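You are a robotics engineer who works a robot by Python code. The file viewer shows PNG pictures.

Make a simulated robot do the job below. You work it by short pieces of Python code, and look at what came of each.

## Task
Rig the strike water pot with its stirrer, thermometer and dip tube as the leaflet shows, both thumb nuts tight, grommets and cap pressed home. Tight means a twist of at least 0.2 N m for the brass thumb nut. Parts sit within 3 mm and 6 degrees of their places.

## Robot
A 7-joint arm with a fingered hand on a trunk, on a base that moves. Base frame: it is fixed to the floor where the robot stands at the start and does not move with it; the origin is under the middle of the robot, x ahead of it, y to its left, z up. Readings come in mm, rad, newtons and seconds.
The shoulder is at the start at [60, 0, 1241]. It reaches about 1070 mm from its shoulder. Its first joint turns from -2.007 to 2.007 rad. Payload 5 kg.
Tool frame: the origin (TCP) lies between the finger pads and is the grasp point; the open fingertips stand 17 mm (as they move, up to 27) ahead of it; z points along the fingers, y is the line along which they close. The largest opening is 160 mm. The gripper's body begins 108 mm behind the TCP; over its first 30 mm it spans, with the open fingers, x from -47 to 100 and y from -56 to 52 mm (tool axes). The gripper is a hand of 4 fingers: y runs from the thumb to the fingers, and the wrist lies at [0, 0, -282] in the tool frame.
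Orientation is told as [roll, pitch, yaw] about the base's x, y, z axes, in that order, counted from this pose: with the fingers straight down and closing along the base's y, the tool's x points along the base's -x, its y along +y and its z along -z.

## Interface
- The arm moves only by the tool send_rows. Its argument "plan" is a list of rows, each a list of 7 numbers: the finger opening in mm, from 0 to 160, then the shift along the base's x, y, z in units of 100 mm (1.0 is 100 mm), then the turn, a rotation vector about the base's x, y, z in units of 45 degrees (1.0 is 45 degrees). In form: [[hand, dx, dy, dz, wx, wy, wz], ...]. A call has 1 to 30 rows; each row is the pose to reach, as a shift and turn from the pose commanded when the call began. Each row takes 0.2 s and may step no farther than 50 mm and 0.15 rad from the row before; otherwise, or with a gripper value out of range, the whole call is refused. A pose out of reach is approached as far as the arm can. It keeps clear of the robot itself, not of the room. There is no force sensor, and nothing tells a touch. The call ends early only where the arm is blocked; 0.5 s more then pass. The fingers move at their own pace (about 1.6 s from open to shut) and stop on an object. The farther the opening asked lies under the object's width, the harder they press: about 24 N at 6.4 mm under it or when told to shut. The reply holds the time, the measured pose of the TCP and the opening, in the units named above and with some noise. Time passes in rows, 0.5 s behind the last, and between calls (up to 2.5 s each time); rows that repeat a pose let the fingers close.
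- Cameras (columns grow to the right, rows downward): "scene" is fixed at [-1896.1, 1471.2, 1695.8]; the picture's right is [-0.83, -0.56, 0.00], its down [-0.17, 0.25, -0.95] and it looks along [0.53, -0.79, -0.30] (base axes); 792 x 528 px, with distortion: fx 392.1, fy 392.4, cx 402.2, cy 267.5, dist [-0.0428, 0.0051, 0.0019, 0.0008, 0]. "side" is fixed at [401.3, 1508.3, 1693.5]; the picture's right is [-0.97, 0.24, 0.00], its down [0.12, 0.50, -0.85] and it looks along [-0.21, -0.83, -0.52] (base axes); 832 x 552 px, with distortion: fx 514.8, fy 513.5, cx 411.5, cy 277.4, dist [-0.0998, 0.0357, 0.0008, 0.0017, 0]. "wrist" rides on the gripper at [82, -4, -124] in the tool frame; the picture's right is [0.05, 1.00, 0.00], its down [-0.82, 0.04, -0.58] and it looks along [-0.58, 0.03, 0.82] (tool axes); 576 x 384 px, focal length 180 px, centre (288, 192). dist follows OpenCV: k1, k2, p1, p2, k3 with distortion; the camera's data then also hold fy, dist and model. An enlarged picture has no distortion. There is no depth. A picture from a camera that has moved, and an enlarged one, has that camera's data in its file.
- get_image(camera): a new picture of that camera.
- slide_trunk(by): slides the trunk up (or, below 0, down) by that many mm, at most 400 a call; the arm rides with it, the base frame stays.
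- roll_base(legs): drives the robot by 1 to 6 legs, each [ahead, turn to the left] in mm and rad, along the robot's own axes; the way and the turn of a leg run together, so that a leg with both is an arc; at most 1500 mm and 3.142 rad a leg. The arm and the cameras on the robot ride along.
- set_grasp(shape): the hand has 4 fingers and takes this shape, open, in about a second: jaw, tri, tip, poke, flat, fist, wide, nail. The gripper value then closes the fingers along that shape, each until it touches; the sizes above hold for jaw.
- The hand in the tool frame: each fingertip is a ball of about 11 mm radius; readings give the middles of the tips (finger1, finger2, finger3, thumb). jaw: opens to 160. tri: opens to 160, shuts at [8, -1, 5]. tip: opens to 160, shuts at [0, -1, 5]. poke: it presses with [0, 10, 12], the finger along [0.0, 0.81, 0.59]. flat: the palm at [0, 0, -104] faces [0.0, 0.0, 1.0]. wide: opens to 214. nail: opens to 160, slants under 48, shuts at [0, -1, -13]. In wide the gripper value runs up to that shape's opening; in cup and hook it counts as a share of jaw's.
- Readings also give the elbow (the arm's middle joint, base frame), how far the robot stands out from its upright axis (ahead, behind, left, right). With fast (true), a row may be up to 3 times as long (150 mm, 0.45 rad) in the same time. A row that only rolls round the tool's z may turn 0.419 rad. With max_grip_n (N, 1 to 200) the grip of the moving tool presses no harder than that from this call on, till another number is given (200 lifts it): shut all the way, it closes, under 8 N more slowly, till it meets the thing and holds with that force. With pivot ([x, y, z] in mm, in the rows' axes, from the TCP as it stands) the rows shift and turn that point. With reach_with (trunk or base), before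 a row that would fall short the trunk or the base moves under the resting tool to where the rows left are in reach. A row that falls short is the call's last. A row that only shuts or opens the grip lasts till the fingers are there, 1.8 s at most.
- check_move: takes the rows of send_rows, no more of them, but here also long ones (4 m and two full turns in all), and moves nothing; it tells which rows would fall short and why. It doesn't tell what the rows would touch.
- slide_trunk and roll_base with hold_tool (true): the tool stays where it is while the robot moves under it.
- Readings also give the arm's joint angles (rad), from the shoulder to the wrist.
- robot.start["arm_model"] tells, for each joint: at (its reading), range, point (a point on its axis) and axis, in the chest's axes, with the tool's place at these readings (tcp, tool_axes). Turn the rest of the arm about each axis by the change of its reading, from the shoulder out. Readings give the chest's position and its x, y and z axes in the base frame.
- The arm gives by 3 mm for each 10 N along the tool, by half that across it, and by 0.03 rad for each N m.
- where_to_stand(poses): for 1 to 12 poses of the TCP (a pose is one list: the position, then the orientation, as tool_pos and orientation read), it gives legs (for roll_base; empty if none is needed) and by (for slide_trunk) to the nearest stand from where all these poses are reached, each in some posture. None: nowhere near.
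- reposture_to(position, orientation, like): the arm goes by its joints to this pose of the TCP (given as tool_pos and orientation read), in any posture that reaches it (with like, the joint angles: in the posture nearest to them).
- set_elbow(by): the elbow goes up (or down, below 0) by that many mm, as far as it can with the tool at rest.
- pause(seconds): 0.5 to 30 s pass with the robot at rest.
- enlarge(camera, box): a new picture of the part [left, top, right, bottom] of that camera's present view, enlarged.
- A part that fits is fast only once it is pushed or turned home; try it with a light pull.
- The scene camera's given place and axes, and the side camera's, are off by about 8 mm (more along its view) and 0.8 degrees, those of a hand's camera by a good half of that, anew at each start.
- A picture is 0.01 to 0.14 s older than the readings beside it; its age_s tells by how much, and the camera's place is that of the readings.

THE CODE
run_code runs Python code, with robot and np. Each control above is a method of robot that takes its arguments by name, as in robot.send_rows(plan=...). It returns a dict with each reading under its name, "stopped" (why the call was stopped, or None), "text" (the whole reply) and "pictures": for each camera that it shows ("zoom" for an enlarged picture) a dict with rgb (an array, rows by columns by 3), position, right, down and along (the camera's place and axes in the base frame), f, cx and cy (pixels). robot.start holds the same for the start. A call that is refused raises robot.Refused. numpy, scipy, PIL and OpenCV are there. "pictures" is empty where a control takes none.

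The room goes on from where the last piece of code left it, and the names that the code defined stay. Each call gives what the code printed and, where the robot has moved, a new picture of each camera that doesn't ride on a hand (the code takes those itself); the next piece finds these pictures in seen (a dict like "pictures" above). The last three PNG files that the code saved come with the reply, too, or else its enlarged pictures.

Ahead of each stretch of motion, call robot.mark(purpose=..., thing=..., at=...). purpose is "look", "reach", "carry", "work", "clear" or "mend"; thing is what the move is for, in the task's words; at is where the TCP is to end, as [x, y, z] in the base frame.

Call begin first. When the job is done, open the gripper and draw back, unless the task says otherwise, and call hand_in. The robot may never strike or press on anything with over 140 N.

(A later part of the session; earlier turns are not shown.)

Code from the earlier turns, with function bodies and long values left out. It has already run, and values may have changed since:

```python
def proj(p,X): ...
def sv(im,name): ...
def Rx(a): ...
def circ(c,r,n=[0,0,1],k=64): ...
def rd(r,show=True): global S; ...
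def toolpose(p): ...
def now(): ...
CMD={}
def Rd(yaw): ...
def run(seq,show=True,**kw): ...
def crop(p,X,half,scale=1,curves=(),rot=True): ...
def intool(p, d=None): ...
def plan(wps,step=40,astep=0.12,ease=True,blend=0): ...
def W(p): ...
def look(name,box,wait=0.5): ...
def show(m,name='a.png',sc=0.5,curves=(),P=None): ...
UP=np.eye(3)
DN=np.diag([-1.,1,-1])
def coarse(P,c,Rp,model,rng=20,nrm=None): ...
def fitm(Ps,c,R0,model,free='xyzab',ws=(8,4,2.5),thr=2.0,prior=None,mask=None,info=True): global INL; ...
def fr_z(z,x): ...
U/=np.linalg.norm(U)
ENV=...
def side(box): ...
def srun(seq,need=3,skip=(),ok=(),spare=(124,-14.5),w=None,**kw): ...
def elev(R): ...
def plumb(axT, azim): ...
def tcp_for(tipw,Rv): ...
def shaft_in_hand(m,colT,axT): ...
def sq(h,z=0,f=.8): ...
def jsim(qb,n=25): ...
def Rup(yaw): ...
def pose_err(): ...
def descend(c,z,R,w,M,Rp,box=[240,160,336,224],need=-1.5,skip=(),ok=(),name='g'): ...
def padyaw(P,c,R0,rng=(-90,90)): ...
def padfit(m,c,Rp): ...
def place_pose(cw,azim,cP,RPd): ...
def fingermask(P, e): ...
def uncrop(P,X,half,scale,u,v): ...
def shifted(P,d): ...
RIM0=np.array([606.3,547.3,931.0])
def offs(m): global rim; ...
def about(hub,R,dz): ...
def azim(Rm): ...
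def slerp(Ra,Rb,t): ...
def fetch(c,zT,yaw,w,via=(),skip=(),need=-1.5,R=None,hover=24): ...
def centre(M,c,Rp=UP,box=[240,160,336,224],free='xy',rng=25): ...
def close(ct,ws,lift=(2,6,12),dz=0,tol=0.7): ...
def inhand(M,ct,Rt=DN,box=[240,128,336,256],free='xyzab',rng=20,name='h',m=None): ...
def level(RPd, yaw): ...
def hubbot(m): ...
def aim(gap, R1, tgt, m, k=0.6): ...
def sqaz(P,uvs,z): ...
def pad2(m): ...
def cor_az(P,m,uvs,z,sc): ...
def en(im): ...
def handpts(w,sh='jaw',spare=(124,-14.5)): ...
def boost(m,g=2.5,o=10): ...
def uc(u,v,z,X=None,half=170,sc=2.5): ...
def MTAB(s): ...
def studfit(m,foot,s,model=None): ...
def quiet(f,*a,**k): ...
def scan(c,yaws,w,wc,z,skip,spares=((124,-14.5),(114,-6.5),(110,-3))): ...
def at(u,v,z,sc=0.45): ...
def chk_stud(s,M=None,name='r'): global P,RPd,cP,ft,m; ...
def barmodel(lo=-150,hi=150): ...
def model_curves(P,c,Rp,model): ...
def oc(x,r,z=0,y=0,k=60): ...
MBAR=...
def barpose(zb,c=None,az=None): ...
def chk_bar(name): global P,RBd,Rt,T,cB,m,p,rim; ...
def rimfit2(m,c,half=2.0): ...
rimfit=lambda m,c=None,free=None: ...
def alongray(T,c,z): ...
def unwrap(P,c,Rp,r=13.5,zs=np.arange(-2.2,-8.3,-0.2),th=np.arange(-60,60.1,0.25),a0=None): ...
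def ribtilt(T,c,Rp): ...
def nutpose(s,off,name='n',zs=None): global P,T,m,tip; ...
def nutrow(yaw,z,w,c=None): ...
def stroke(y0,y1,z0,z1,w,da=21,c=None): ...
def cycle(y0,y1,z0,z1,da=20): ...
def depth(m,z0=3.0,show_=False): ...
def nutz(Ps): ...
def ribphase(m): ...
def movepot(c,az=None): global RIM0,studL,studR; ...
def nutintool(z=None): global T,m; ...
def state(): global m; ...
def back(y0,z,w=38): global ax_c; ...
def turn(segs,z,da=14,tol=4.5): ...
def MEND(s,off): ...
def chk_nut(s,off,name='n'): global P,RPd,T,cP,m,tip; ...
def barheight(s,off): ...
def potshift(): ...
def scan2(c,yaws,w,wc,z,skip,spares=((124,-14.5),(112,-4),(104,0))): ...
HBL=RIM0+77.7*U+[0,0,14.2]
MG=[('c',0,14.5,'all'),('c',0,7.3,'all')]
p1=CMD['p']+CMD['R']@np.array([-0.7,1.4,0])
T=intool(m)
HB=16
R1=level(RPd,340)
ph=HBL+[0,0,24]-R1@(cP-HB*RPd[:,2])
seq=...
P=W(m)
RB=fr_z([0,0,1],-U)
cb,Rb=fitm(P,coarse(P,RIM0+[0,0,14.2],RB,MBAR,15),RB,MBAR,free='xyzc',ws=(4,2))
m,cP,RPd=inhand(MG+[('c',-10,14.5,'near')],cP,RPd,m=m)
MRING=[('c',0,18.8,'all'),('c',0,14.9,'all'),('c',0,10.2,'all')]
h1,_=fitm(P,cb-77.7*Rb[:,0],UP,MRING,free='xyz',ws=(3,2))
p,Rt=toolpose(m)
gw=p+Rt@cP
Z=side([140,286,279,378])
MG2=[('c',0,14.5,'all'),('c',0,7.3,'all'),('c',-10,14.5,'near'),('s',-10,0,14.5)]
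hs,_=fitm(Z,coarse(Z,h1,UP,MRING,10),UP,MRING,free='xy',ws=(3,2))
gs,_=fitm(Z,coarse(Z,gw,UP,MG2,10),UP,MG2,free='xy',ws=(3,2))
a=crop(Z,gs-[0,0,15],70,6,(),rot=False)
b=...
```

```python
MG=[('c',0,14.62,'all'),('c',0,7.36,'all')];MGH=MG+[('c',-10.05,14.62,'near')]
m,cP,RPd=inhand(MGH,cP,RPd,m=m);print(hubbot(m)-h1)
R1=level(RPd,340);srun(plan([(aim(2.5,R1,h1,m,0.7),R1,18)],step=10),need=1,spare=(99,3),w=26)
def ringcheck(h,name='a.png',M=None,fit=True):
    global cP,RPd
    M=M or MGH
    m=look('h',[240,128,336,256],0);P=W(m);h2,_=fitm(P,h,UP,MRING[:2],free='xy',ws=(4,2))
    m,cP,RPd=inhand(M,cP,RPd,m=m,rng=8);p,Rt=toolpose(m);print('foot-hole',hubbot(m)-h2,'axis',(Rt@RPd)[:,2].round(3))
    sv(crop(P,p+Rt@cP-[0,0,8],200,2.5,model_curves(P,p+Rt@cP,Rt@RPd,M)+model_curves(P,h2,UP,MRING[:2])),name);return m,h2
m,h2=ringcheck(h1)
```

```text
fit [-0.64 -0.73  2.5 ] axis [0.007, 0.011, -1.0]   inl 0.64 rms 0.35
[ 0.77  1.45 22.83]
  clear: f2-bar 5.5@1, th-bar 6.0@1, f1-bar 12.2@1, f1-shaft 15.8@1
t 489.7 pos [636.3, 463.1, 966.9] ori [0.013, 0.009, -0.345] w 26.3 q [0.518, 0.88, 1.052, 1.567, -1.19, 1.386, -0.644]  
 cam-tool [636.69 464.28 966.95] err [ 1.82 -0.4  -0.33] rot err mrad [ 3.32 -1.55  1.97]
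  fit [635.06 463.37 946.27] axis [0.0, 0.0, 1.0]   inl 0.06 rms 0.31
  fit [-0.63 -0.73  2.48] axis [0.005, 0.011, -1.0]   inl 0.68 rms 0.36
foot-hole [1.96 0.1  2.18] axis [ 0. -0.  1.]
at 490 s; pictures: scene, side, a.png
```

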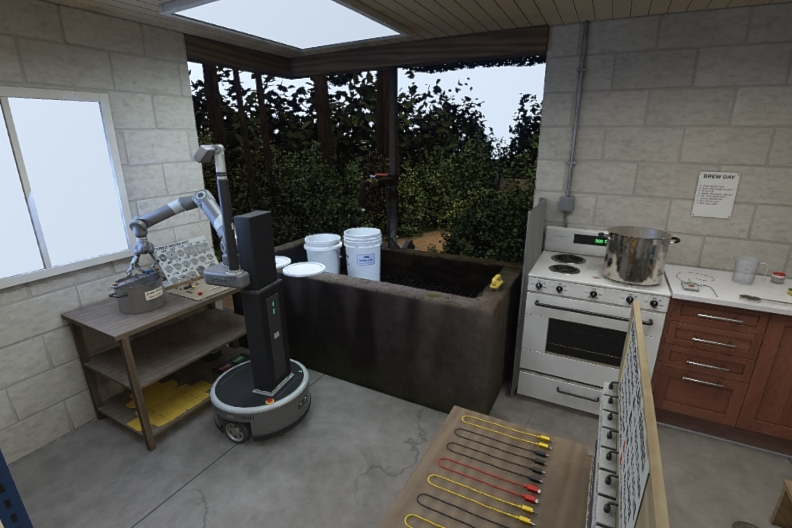

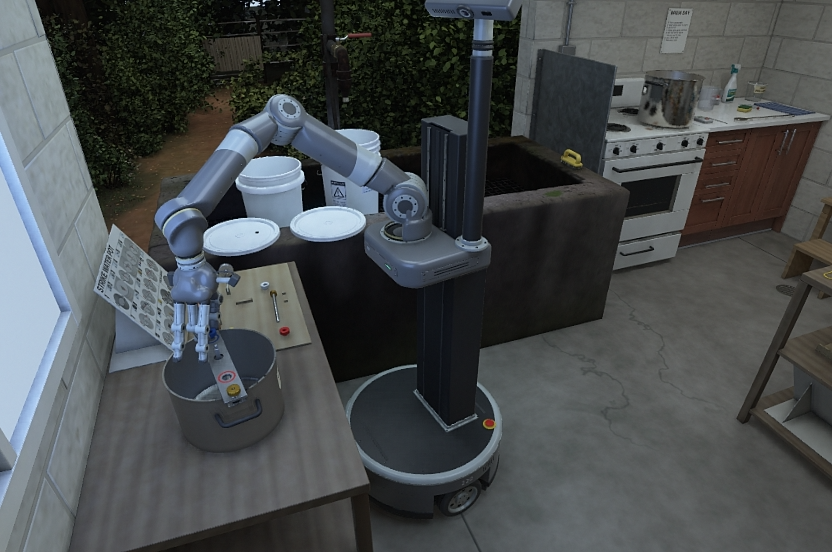

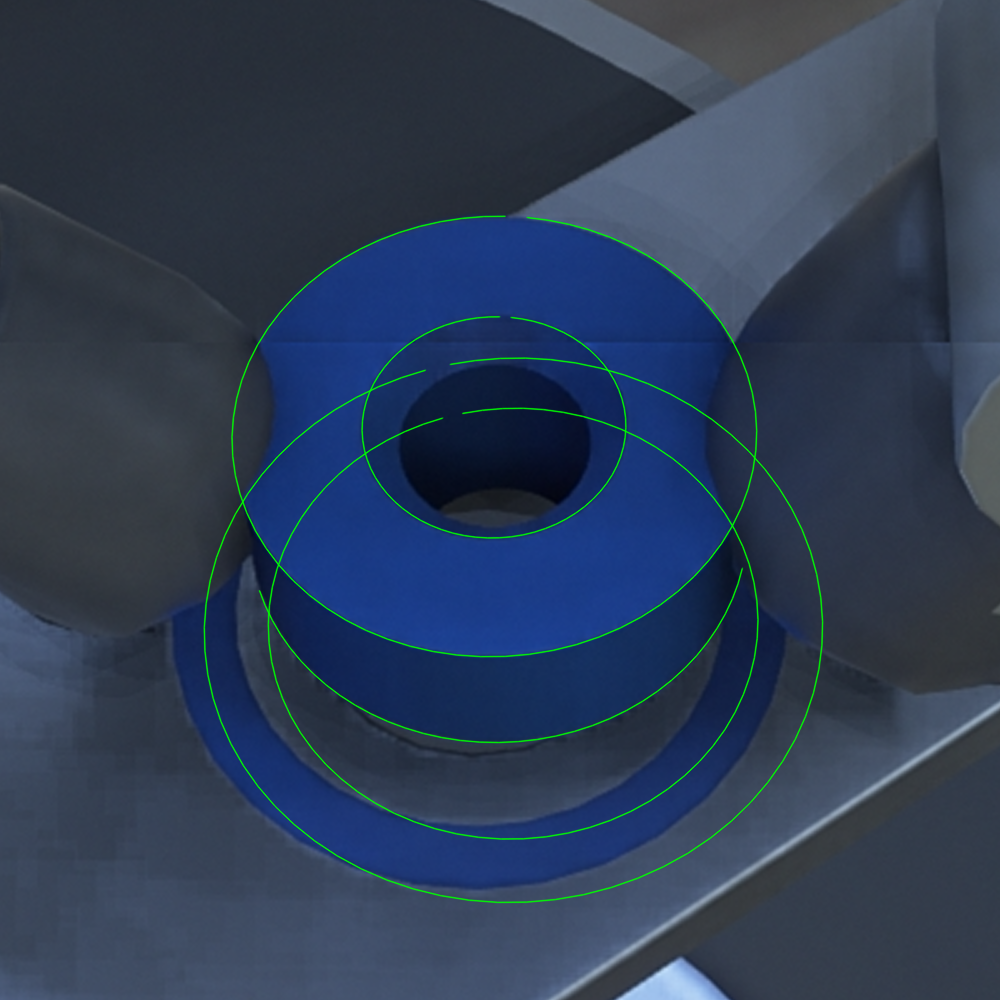

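```python
MRN=[('c',0,18.8,(-95,95)),('c',0,14.9,(-95,95))]
def ringcheck(h,name='a.png',M=None,m=None,free='xy'):
    global cP,RPd
    M=M or MGH
    m=look('h',[240,128,336,256],0) if m is None else m;P=W(m);h2,_=fitm(P,coarse(P,h,UP,MRN,25),UP,MRN,free=free,ws=(4,2))
    m,cP,RPd=inhand(M,cP,RPd,m=m,rng=8);p,Rt=toolpose(m);print('foot-hole',hubbot(m)-h2,'axis',(Rt@RPd)[:,2].round(3))
    sv(crop(P,p+Rt@cP-[0,0,8],200,2.5,model_curves(P,p+Rt@cP,Rt@RPd,M)+model_curves(P,h2,UP,MRN)),name);return m,h2
m,h2=ringcheck(h1,free='xyz');m,h2=ringcheck(h1);print(now()[0]-CMD['p'])
def sidecheck(gw,h,name='b.png',M=None):
    u,v=proj(side([0,0,832,552]),gw);Z=side([u-69,v-46,u+70,v+46]);M=M or MGH+[('s',-10,0,14.62)]
    hs,_=fitm(Z,coarse(Z,h,UP,MRING[:2],10),UP,MRING[:2],free='xy',ws=(3,2))
    gs,_=fitm(Z,coarse(Z,gw,UP,M,10),UP,M,free='xy',ws=(3,2));print('side: grommet-hole',gs-hs)
    a=crop(Z,gs-[0,0,10],60,6,(),rot=False);b=crop(Z,gs-[0,0,10],60,6,model_curves(Z,gs,UP,M)+model_curves(Z,hs,UP,MRING[:2]),rot=False)
    sv(np.hstack([np.clip(a*1.6,0,255).astype(np.uint8),b]),name)
p,Rt=toolpose(m);sidecheck(p+Rt@cP,h2)
```

```text
fit [636.69 465.02 945.82] axis [0.0, 0.0, 1.0]   inl 0.80 rms 0.15
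  fit [-0.64 -0.73  2.5 ] axis [0.005, 0.01, -1.0]   inl 0.73 rms 0.35
foot-hole [ 0.34 -1.53  2.61] axis [ 0. -0.  1.]
  fit [636.5  465.04 946.27] axis [0.0, 0.0, 1.0]   inl 0.73 rms 0.19
  fit [-0.65 -0.73  2.51] axis [0.005, 0.01, -1.0]   inl 0.68 rms 0.36
foot-hole [ 0.54 -1.56  2.15] axis [-0.   -0.01  1.  ]
[ 1.82 -0.4  -0.33]
  fit [636.63 465.29 946.27] axis [0.0, 0.0, 1.0]   inl 0.45 rms 0.14
  fit [636.93 460.87 964.42] axis [0.0, 0.0, 1.0]   inl 0.47 rms 0.27
side: grommet-hole [ 0.3  -4.42 18.15]
at 490 s; pictures: a.png, b.png
```

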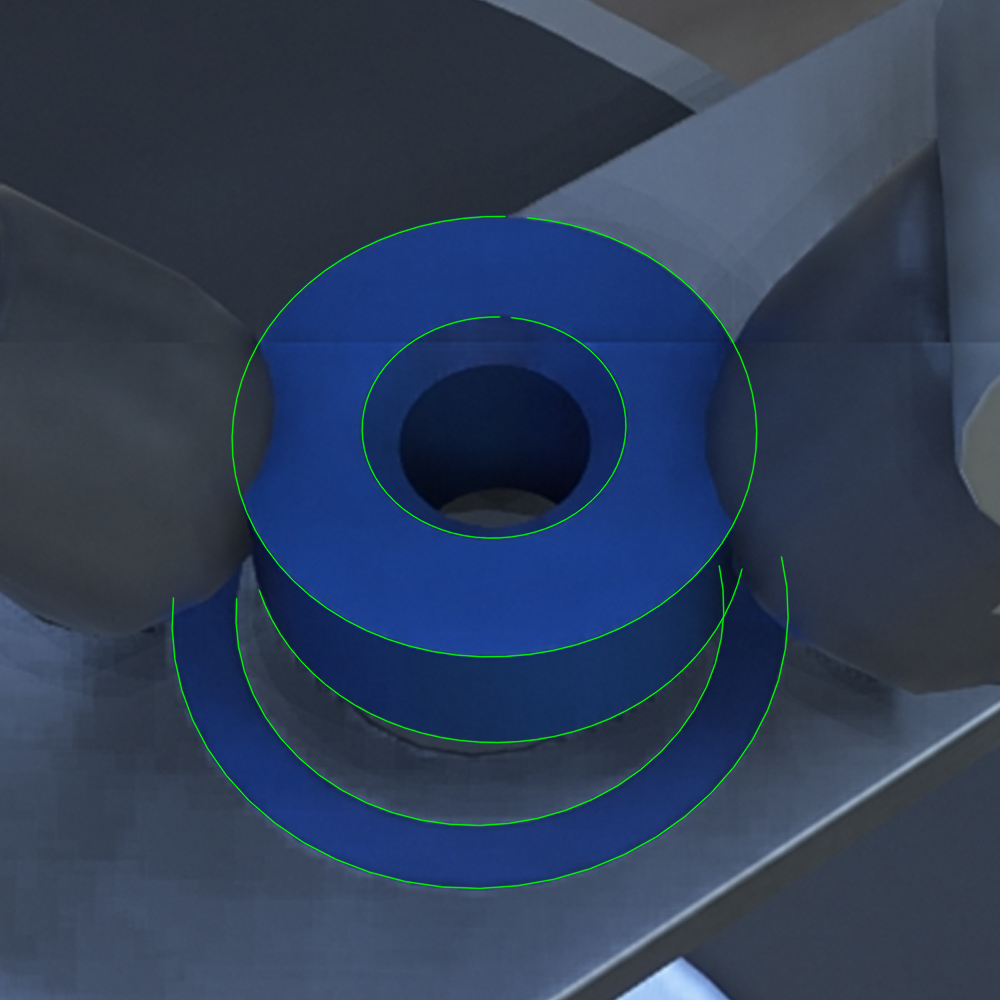

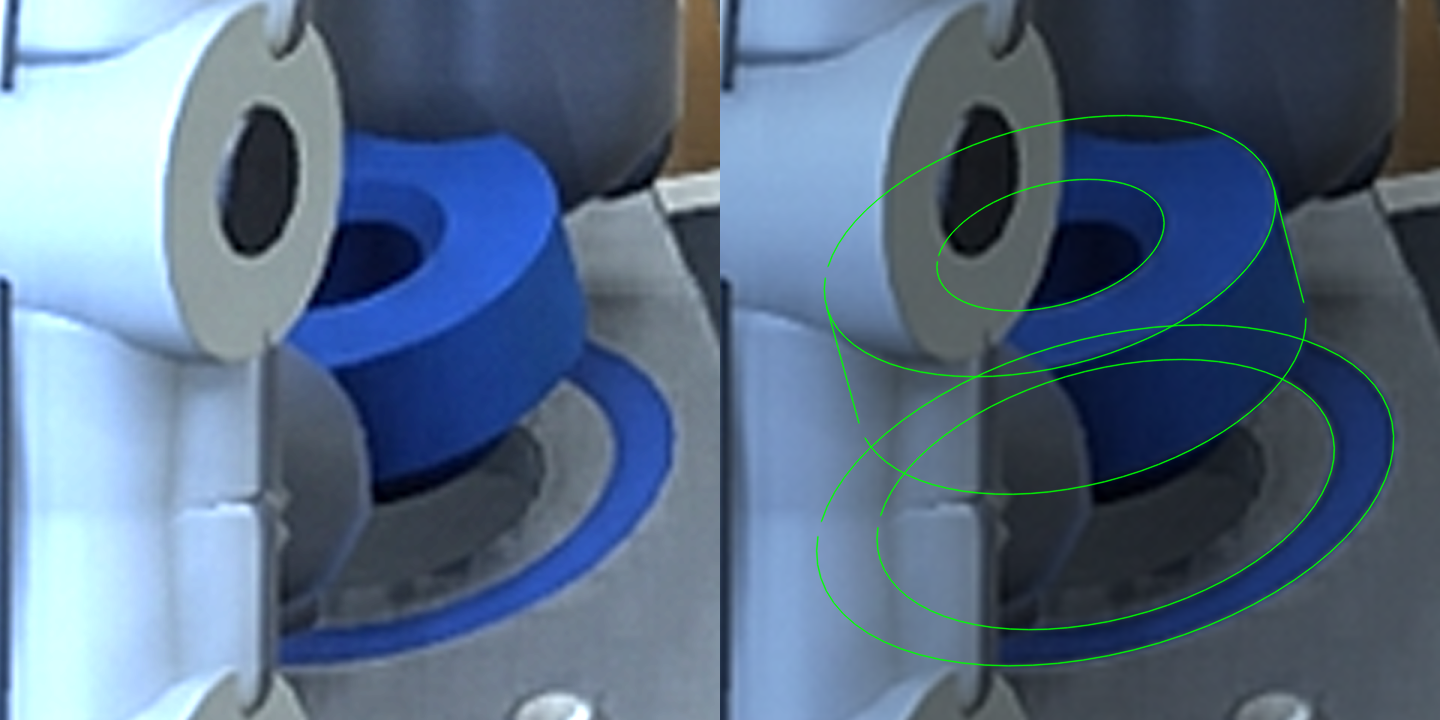

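```python
def rel2(ow,gw,hw,os_,gs,hs):
    A=np.zeros((3,3));b=np.zeros(3);L=[]
    for o,g_,h in((ow,gw,hw),(os_,gs,hs)):
        d=(g_-o)/np.linalg.norm(g_-o);M=np.eye(3)-np.outer(d,d);A+=M;b+=M@(g_-h);L.append((M,g_-h))
    x=np.linalg.solve(A,b);print('  relative',x,'miss',[round(np.linalg.norm(M@(x-q)),2) for M,q in L]);return x
def sidecheck(gw,h,ow,name='b.png',M=None,MH=None):
    u,v=proj(side([0,0,832,552]),gw);Z=side([u-69,v-46,u+70,v+46]);M=M or MGH+[('s',-10,0,MGH[0][2])];MH=MH or MRING[:2]
    hs,_=fitm(Z,coarse(Z,h,UP,MH,10),UP,MH,free='xy',ws=(3,2))
    gs,_=fitm(Z,coarse(Z,gw,UP,M,10),UP,M,free='xy',ws=(3,2))
    a=crop(Z,gs-[0,0,10],60,6,(),rot=False);b=crop(Z,gs-[0,0,10],60,6,model_curves(Z,gs,UP,M)+model_curves(Z,hs,UP,MH),rot=False)
    sv(np.hstack([np.clip(a*1.6,0,255).astype(np.uint8),b]),name);return rel2(ow,gw,h,Z['position'],gs,hs)
MG=[('c',0,14.45,'all'),('c',0,7.27,'all')];MGH=MG+[('c',-9.95,14.45,'near')]
h2[2]=945.4;m,h2=ringcheck(h2);p,Rt=toolpose(m);d=sidecheck(p+Rt@cP,h2,W(m)['position'])
```

```text
fit [636.86 464.98 945.4 ] axis [0.0, 0.0, 1.0]   inl 0.77 rms 0.21
  fit [ 0.3  -0.8   1.07] axis [0.006, 0.01, -1.0]   inl 0.71 rms 0.38
foot-hole [-0.71 -1.26  4.46] axis [-0.   -0.01  1.  ]
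  fit [636.95 464.32 945.4 ] axis [0.0, 0.0, 1.0]   inl 0.42 rms 0.13
  fit [636.37 463.19 965.86] axis [0.0, 0.0, 1.0]   inl 0.45 rms 0.21
  relative [-0.56 -1.38 20.26] miss [np.float64(0.04), np.float64(0.04)]
at 490 s; pictures: a.png, b.png
```

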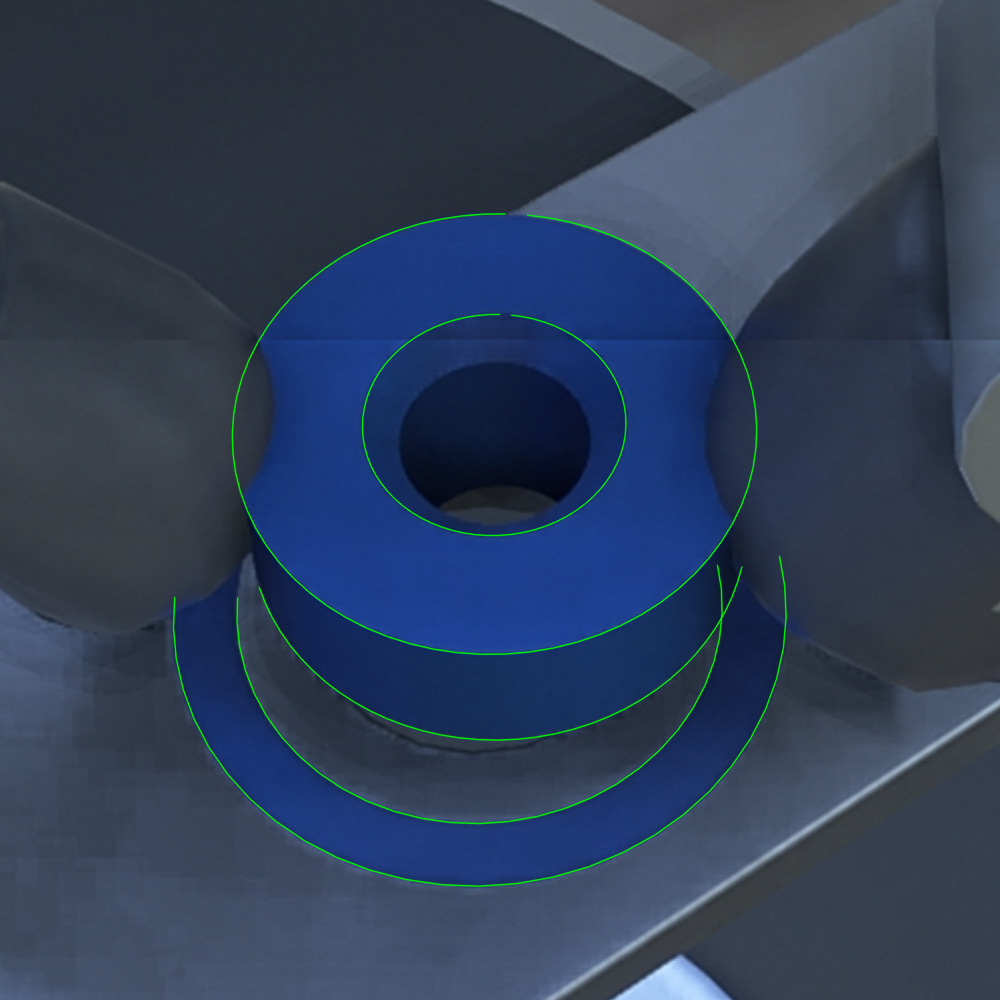

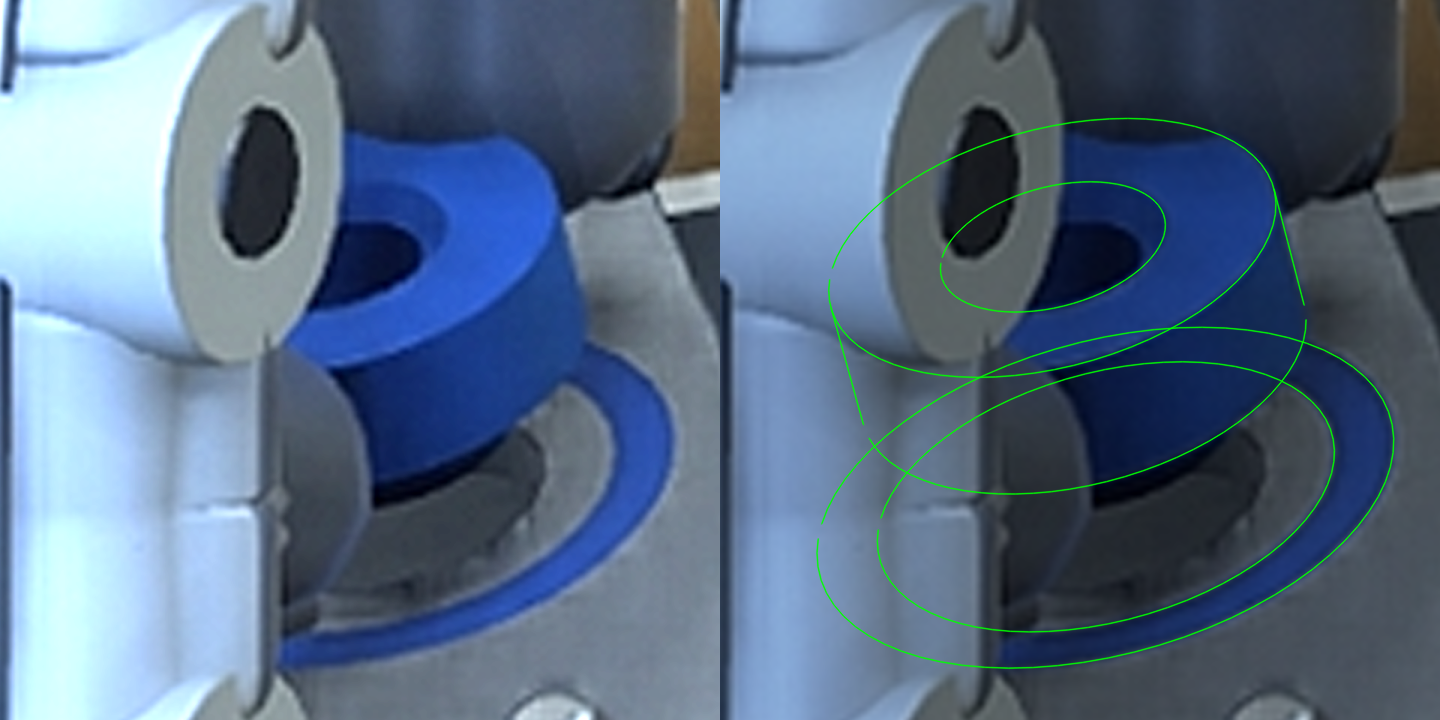

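```python
p1=CMD['p']+[0.6,1.5,0];R1=CMD['R']
run([(p1-[0,0,1.5],R1,18),(p1-[0,0,3.5],R1,18),(p1-[0,0,5.5],R1,18)]);print(S['fingertips'])
m,h2=ringcheck(h2);p,Rt=toolpose(m);d=sidecheck(p+Rt@cP,h2,W(m)['position'])
```

```text
t 490.8 pos [634.3, 464.7, 962.3] ori [0.013, 0.007, -0.345] w 23.5 q [0.511, 0.887, 1.047, 1.569, -1.192, 1.375, -0.634]  
 cam-tool [635.2  465.25 961.75] err [-0.26 -0.93 -0.02] rot err mrad [ 2.57 -0.14  1.53]
[[29.9, 98.9, 3.2], [0.5, 18.0, 4.7], [-30.1, 101.2, 2.4], [0.1, -22.1, 3.0]]
  fit [635.37 464.15 945.4 ] axis [0.0, 0.0, 1.0]   inl 0.63 rms 0.16
  fit [-0.64 -1.93  5.32] axis [0.027, -0.098, -0.995]   inl 0.46 rms 0.35
foot-hole [ 0.57  0.68 -4.8 ] axis [-0.06 -0.1   0.99]
  fit [636.72 464.54 945.4 ] axis [0.0, 0.0, 1.0]   inl 0.36 rms 0.26
  fit [636.61 463.49 956.5 ] axis [0.0, 0.0, 1.0]   inl 0.27 rms 0.48
  relative [-0.22 -0.93 11.12] miss [np.float64(0.1), np.float64(0.1)]
at 491 s; pictures: scene, side, a.png, b.png
```

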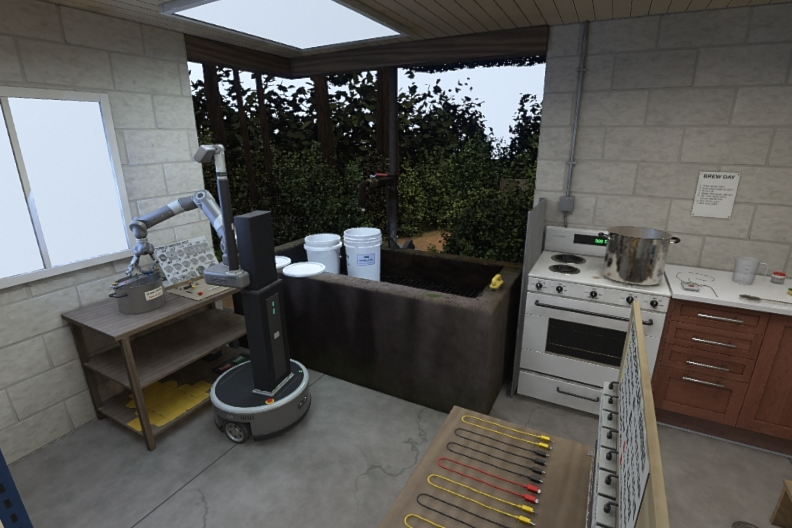

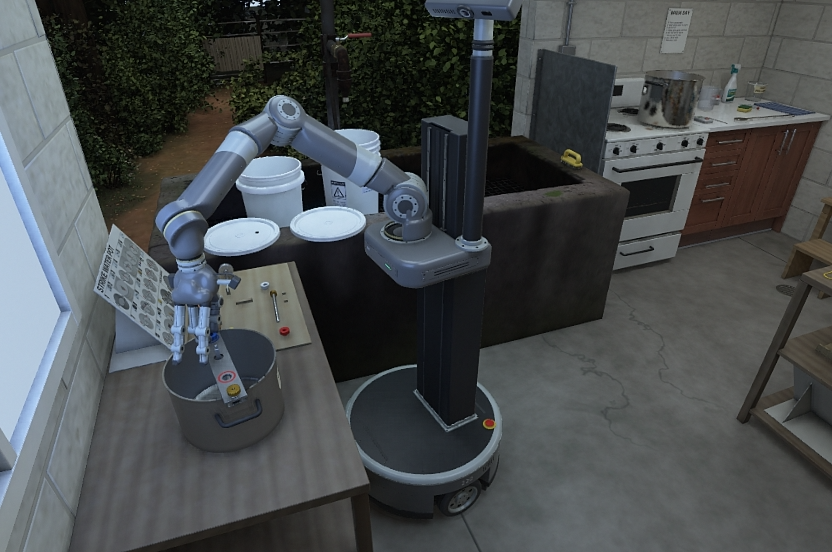

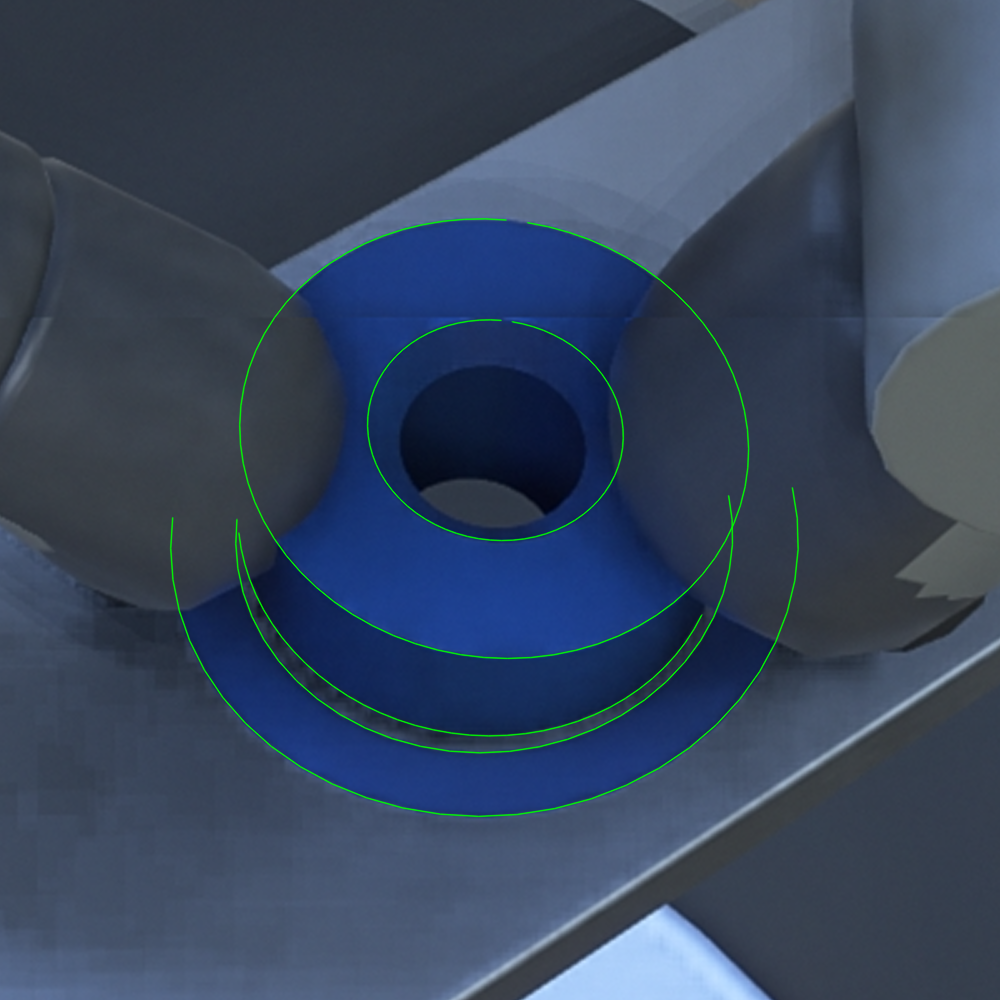

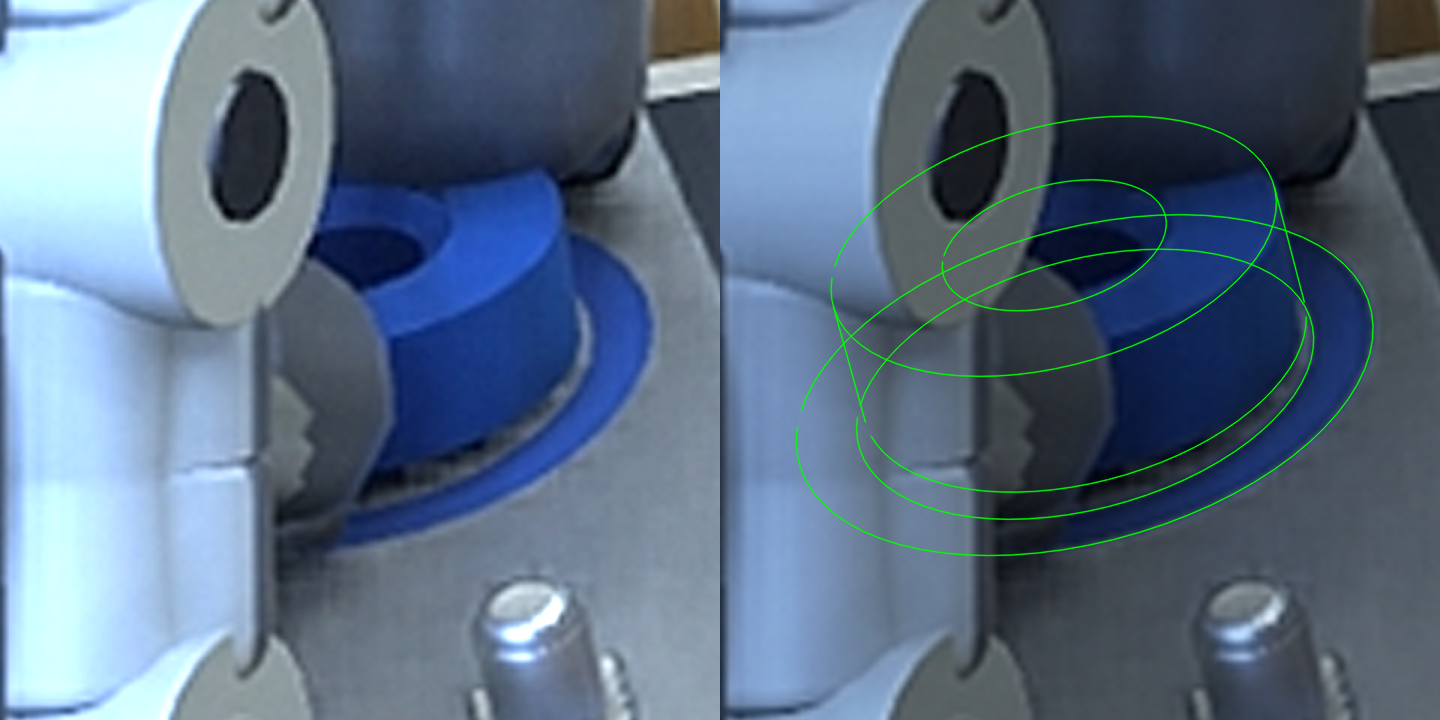

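```python
p1=CMD['p']+CMD['R']@np.array([0,0.6,0]);R1=Rd(340);z=p1[2]
robot.mark(purpose='work',thing='blue grommet',at=[635,465,968])
def at(z): return np.r_[p1[:2],z]
run([(at(z+7),R1,18),(at(z+13),R1,10),(at(z+14),R1,0),(at(z+10),R1,0),(at(z+6),R1,0),(at(z+3),R1,0),(at(z+1),R1,0)],max_grip_n=12);print(S['fingertips'])
def seated(h,name='a.png',M=None,MH=None,top=10):
    M=M or MGH;MH=MH or MRN
    m=look('h',[240,128,336,256],0);P=W(m);h2,_=fitm(P,coarse(P,h,UP,MH,20),UP,MH,free='xy',ws=(4,2))
    c,R_=fitm(P,h2+[0,0,top],UP,M,free='xyzab',ws=(5,3,2),prior=[1,1,1,1,1,1]);print('top-hole',c-h2,'tilt',np.degrees(np.arccos(R_[2,2])).round(1))
    sv(crop(P,c-[0,0,5],200,2.5,model_curves(P,h2+[0,0,top],UP,M)+model_curves(P,h2,UP,MH)),name);return m,h2,c
m,h2,c=seated(h2)
u,v=proj(side([0,0,832,552]),h2);sv(np.asarray(side([u-45,v-35,u+45,v+25])['rgb']),'b.png')
```

```text
t 492.8 pos [635.0, 466.8, 966.5] ori [-0.004, 0.0, -0.346] w 13.5 q [0.497, 0.885, 1.047, 1.555, -1.21, 1.403, -0.639]  
 cam-tool [635.07 466.24 966.3 ] err [-0.6  -0.5   3.51] rot err mrad [-0.47  1.49  3.09]
[[30.5, 94.6, 3.8], [0.4, 11.0, 2.7], [-29.9, 106.4, -0.8], [-0.8, -15.6, 2.8]]
  fit [635.24 464.03 945.4 ] axis [0.0, 0.0, 1.0]   inl 0.63 rms 0.25
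  fit [634.89 464.19 955.27] axis [-0.0, -0.027, 1.0]   inl 0.17 rms 0.27
top-hole [-0.35  0.16  9.87] tilt 1.5
at 493 s; pictures: scene, side, a.png, b.png
```

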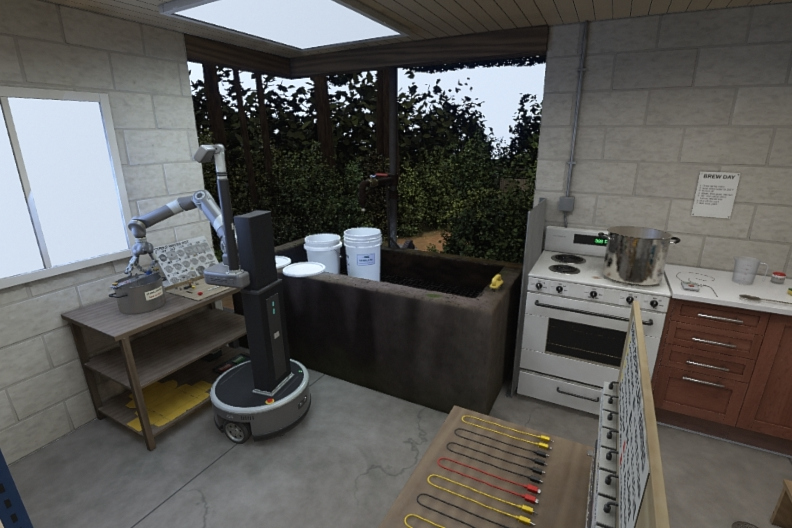

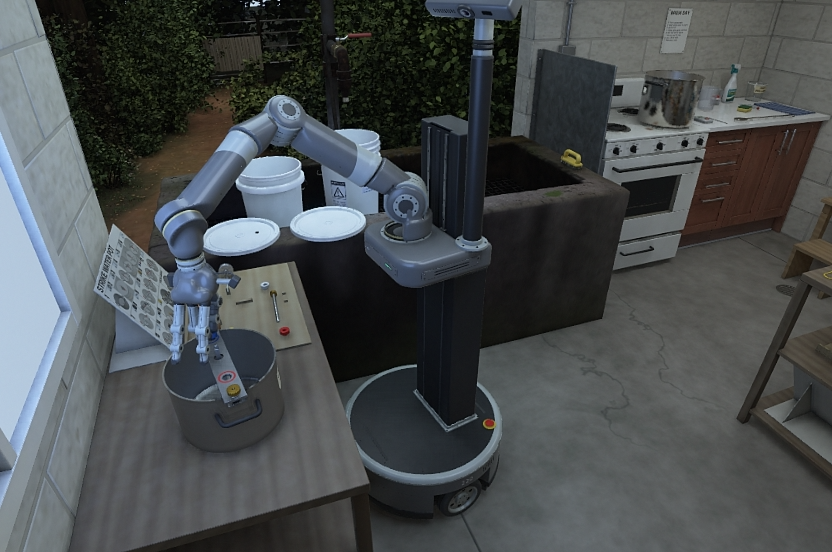

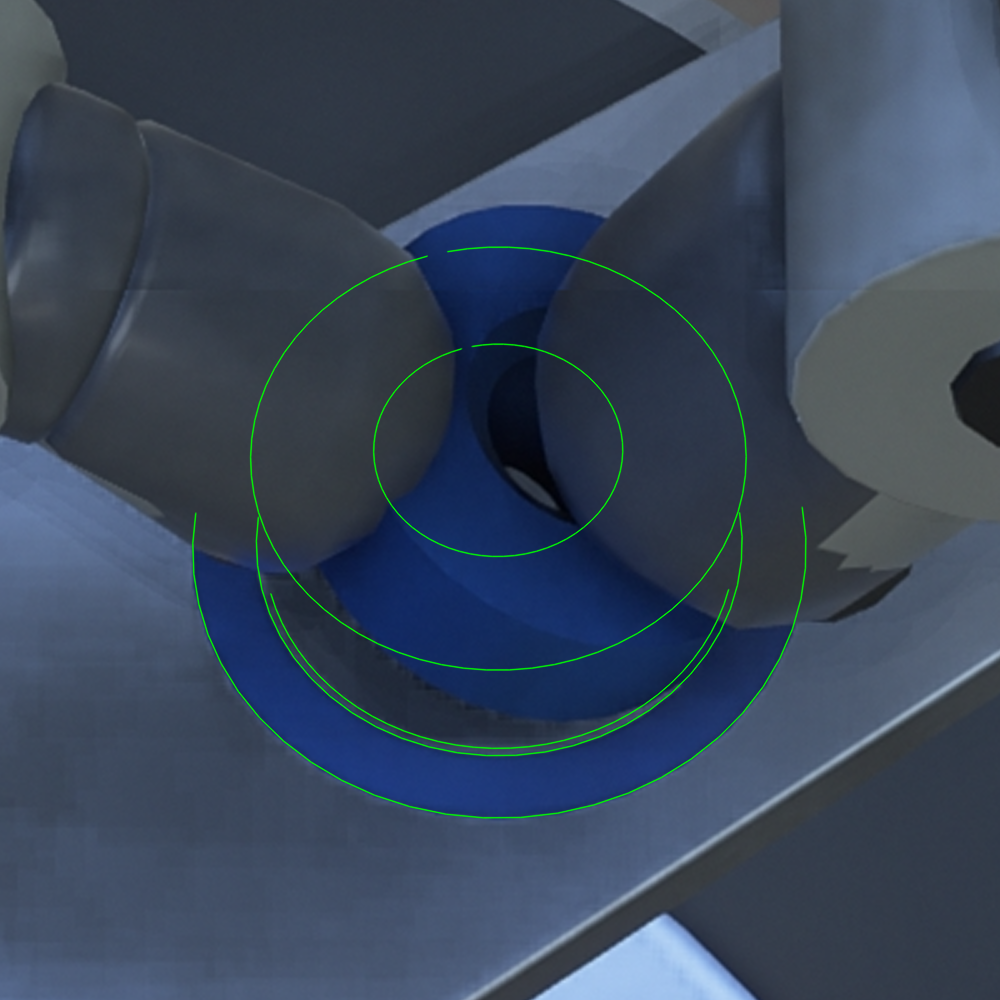

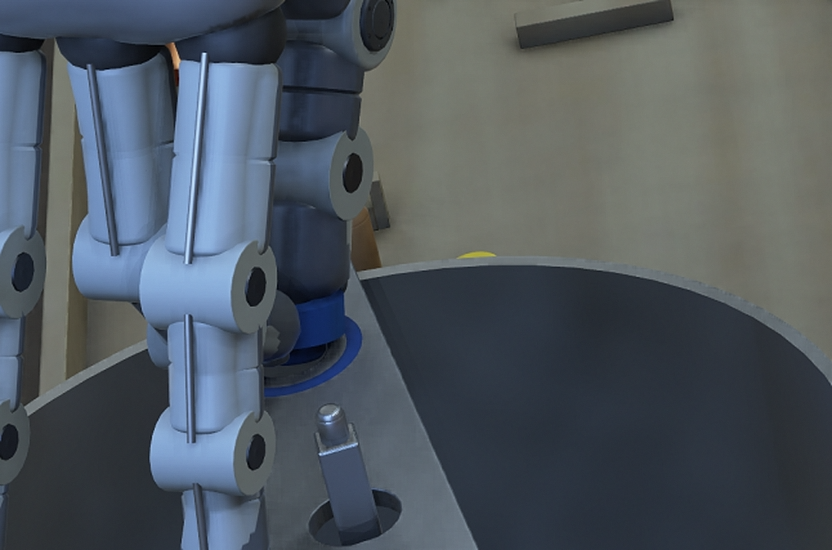

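```python
m=look('h',[240,128,336,256],0);P=W(m);p,Rt=toolpose(m);T=intool(m)
best=[]
for ang in(10,15,20,25,30):
    R0=Rx(-ang)@DN if (Rx(-ang)@DN)[1,2]<0 else Rx(ang)@DN
    c0=(h2+[0,0,12]-p)@Rt+[0,-4,0];c0=coarse(T,c0,R0,MGH,25)
    c_,R_=quiet(fitm,T,c0,R0,MGH,free='xyzab',ws=(5,3,2),prior=[1,1,1,1,1,1])[0];best.append((INL,c_,R_));print(ang,INL,c_,R_[:,2])
_,c_,R_=max(best,key=lambda t:t[0]);print('hole in tool',(h2-p)@Rt,'tips',S['fingertips'])
sv(crop(boost(T,1.8),c_,200,2.5,model_curves(T,c_,R_,MGH+[('c',-16,8.8,'all')])+[circ((h2-p)@Rt,10.2)]),'a.png')
u,v=proj(side([0,0,832,552]),h2);Z=side([u-69,v-46,u+70,v+46]);a=crop(Z,h2+[0,0,8],60,6,(),rot=False);sv(np.clip(a*1.8,0,255).astype(np.uint8),'b.png')
```

```text
10 0.19444444444444445 [-1.26 -6.56  7.29] [-0.   -0.24 -0.97]
15 0.38333333333333336 [-0.99 -7.07  7.34] [ 0.   -0.37 -0.93]
20 0.37222222222222223 [-0.98 -7.08  7.32] [ 0.   -0.37 -0.93]
25 0.36666666666666664 [-1.04 -7.07  7.42] [ 0.   -0.37 -0.93]
30 0.37777777777777777 [-1.04 -7.06  7.43] [ 0.   -0.37 -0.93]
hole in tool [-0.94 -2.   20.9 ] tips [[30.5, 94.6, 3.8], [0.4, 11.0, 2.7], [-29.9, 106.4, -0.8], [-0.8, -15.6, 2.8]]
at 493 s; pictures: a.png, b.png
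```

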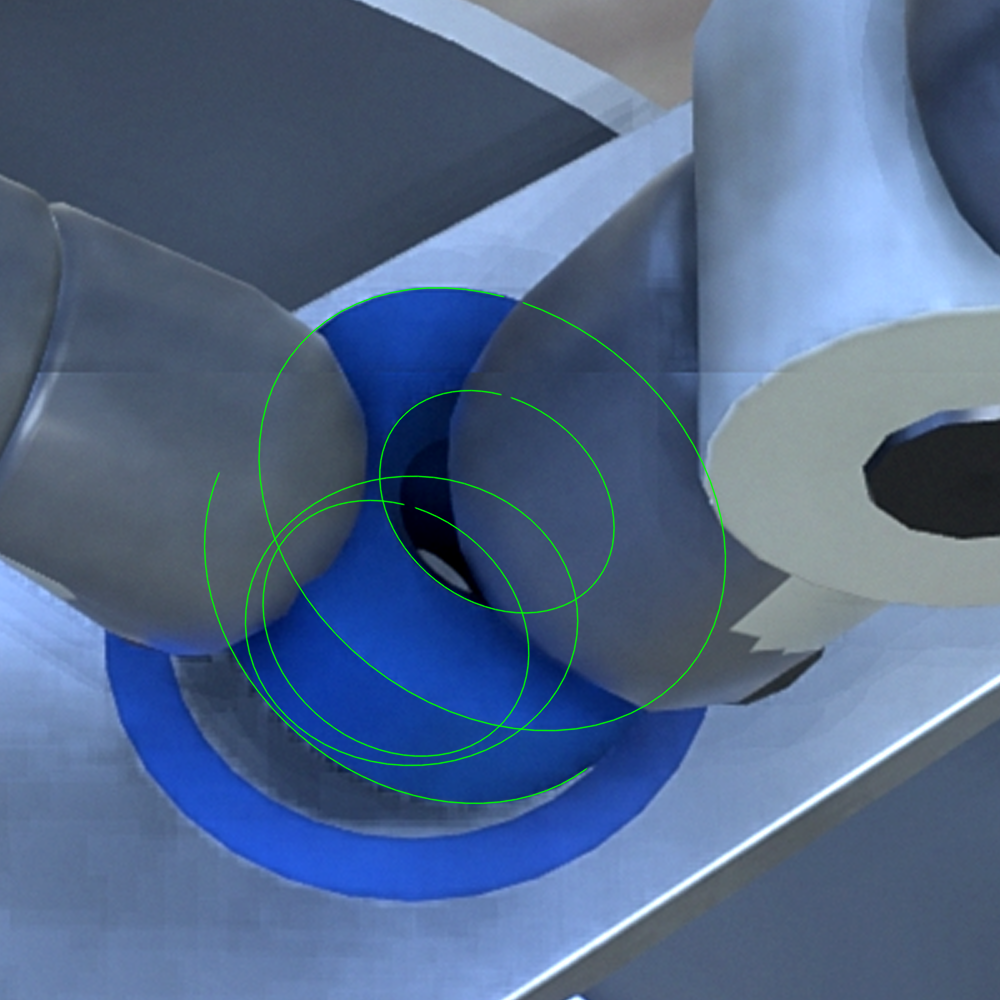

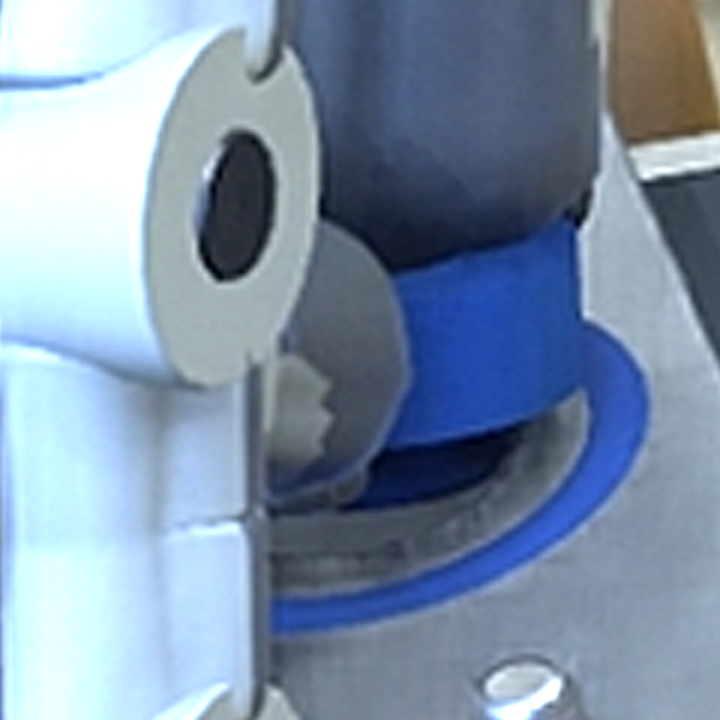

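```python
robot.mark(purpose='mend',thing='blue grommet',at=[635,465,984])
z=CMD['p'][2]
run([(at(z+5),R1,9),(at(z+11),R1,16),(at(z+17),R1,16),(at(z+20),R1,16)]);print(S['fingertips'])
m,h2,c=seated(h2)
u,v=proj(side([0,0,832,552]),h2);Z=side([u-69,v-46,u+70,v+46]);a=crop(Z,h2+[0,0,8],60,6,(),rot=False);sv(np.clip(a*1.8,0,255).astype(np.uint8),'b.png')
```

```text
t 494.1 pos [633.8, 466.6, 983.5] ori [-0.003, 0.002, -0.348] w 15.4 q [0.503, 0.86, 1.056, 1.548, -1.192, 1.428, -0.66]  
 cam-tool [634.19 465.24 981.88] err [-1.48 -1.5  -0.91] rot err mrad [-1.06 -0.65  1.43]
[[30.5, 94.6, 3.8], [-1.0, 12.2, 3.8], [-29.9, 106.4, -0.8], [0.3, -18.2, 3.3]]
  fit [635.52 463.22 945.4 ] axis [0.0, 0.0, 1.0]   inl 0.82 rms 0.15
  fit [633.97 463.69 958.32] axis [0.034, -0.009, 0.999]   inl 0.22 rms 0.25
top-hole [-1.55  0.47 12.92] tilt 2.0
at 494 s; pictures: scene, side, a.png, b.png
```

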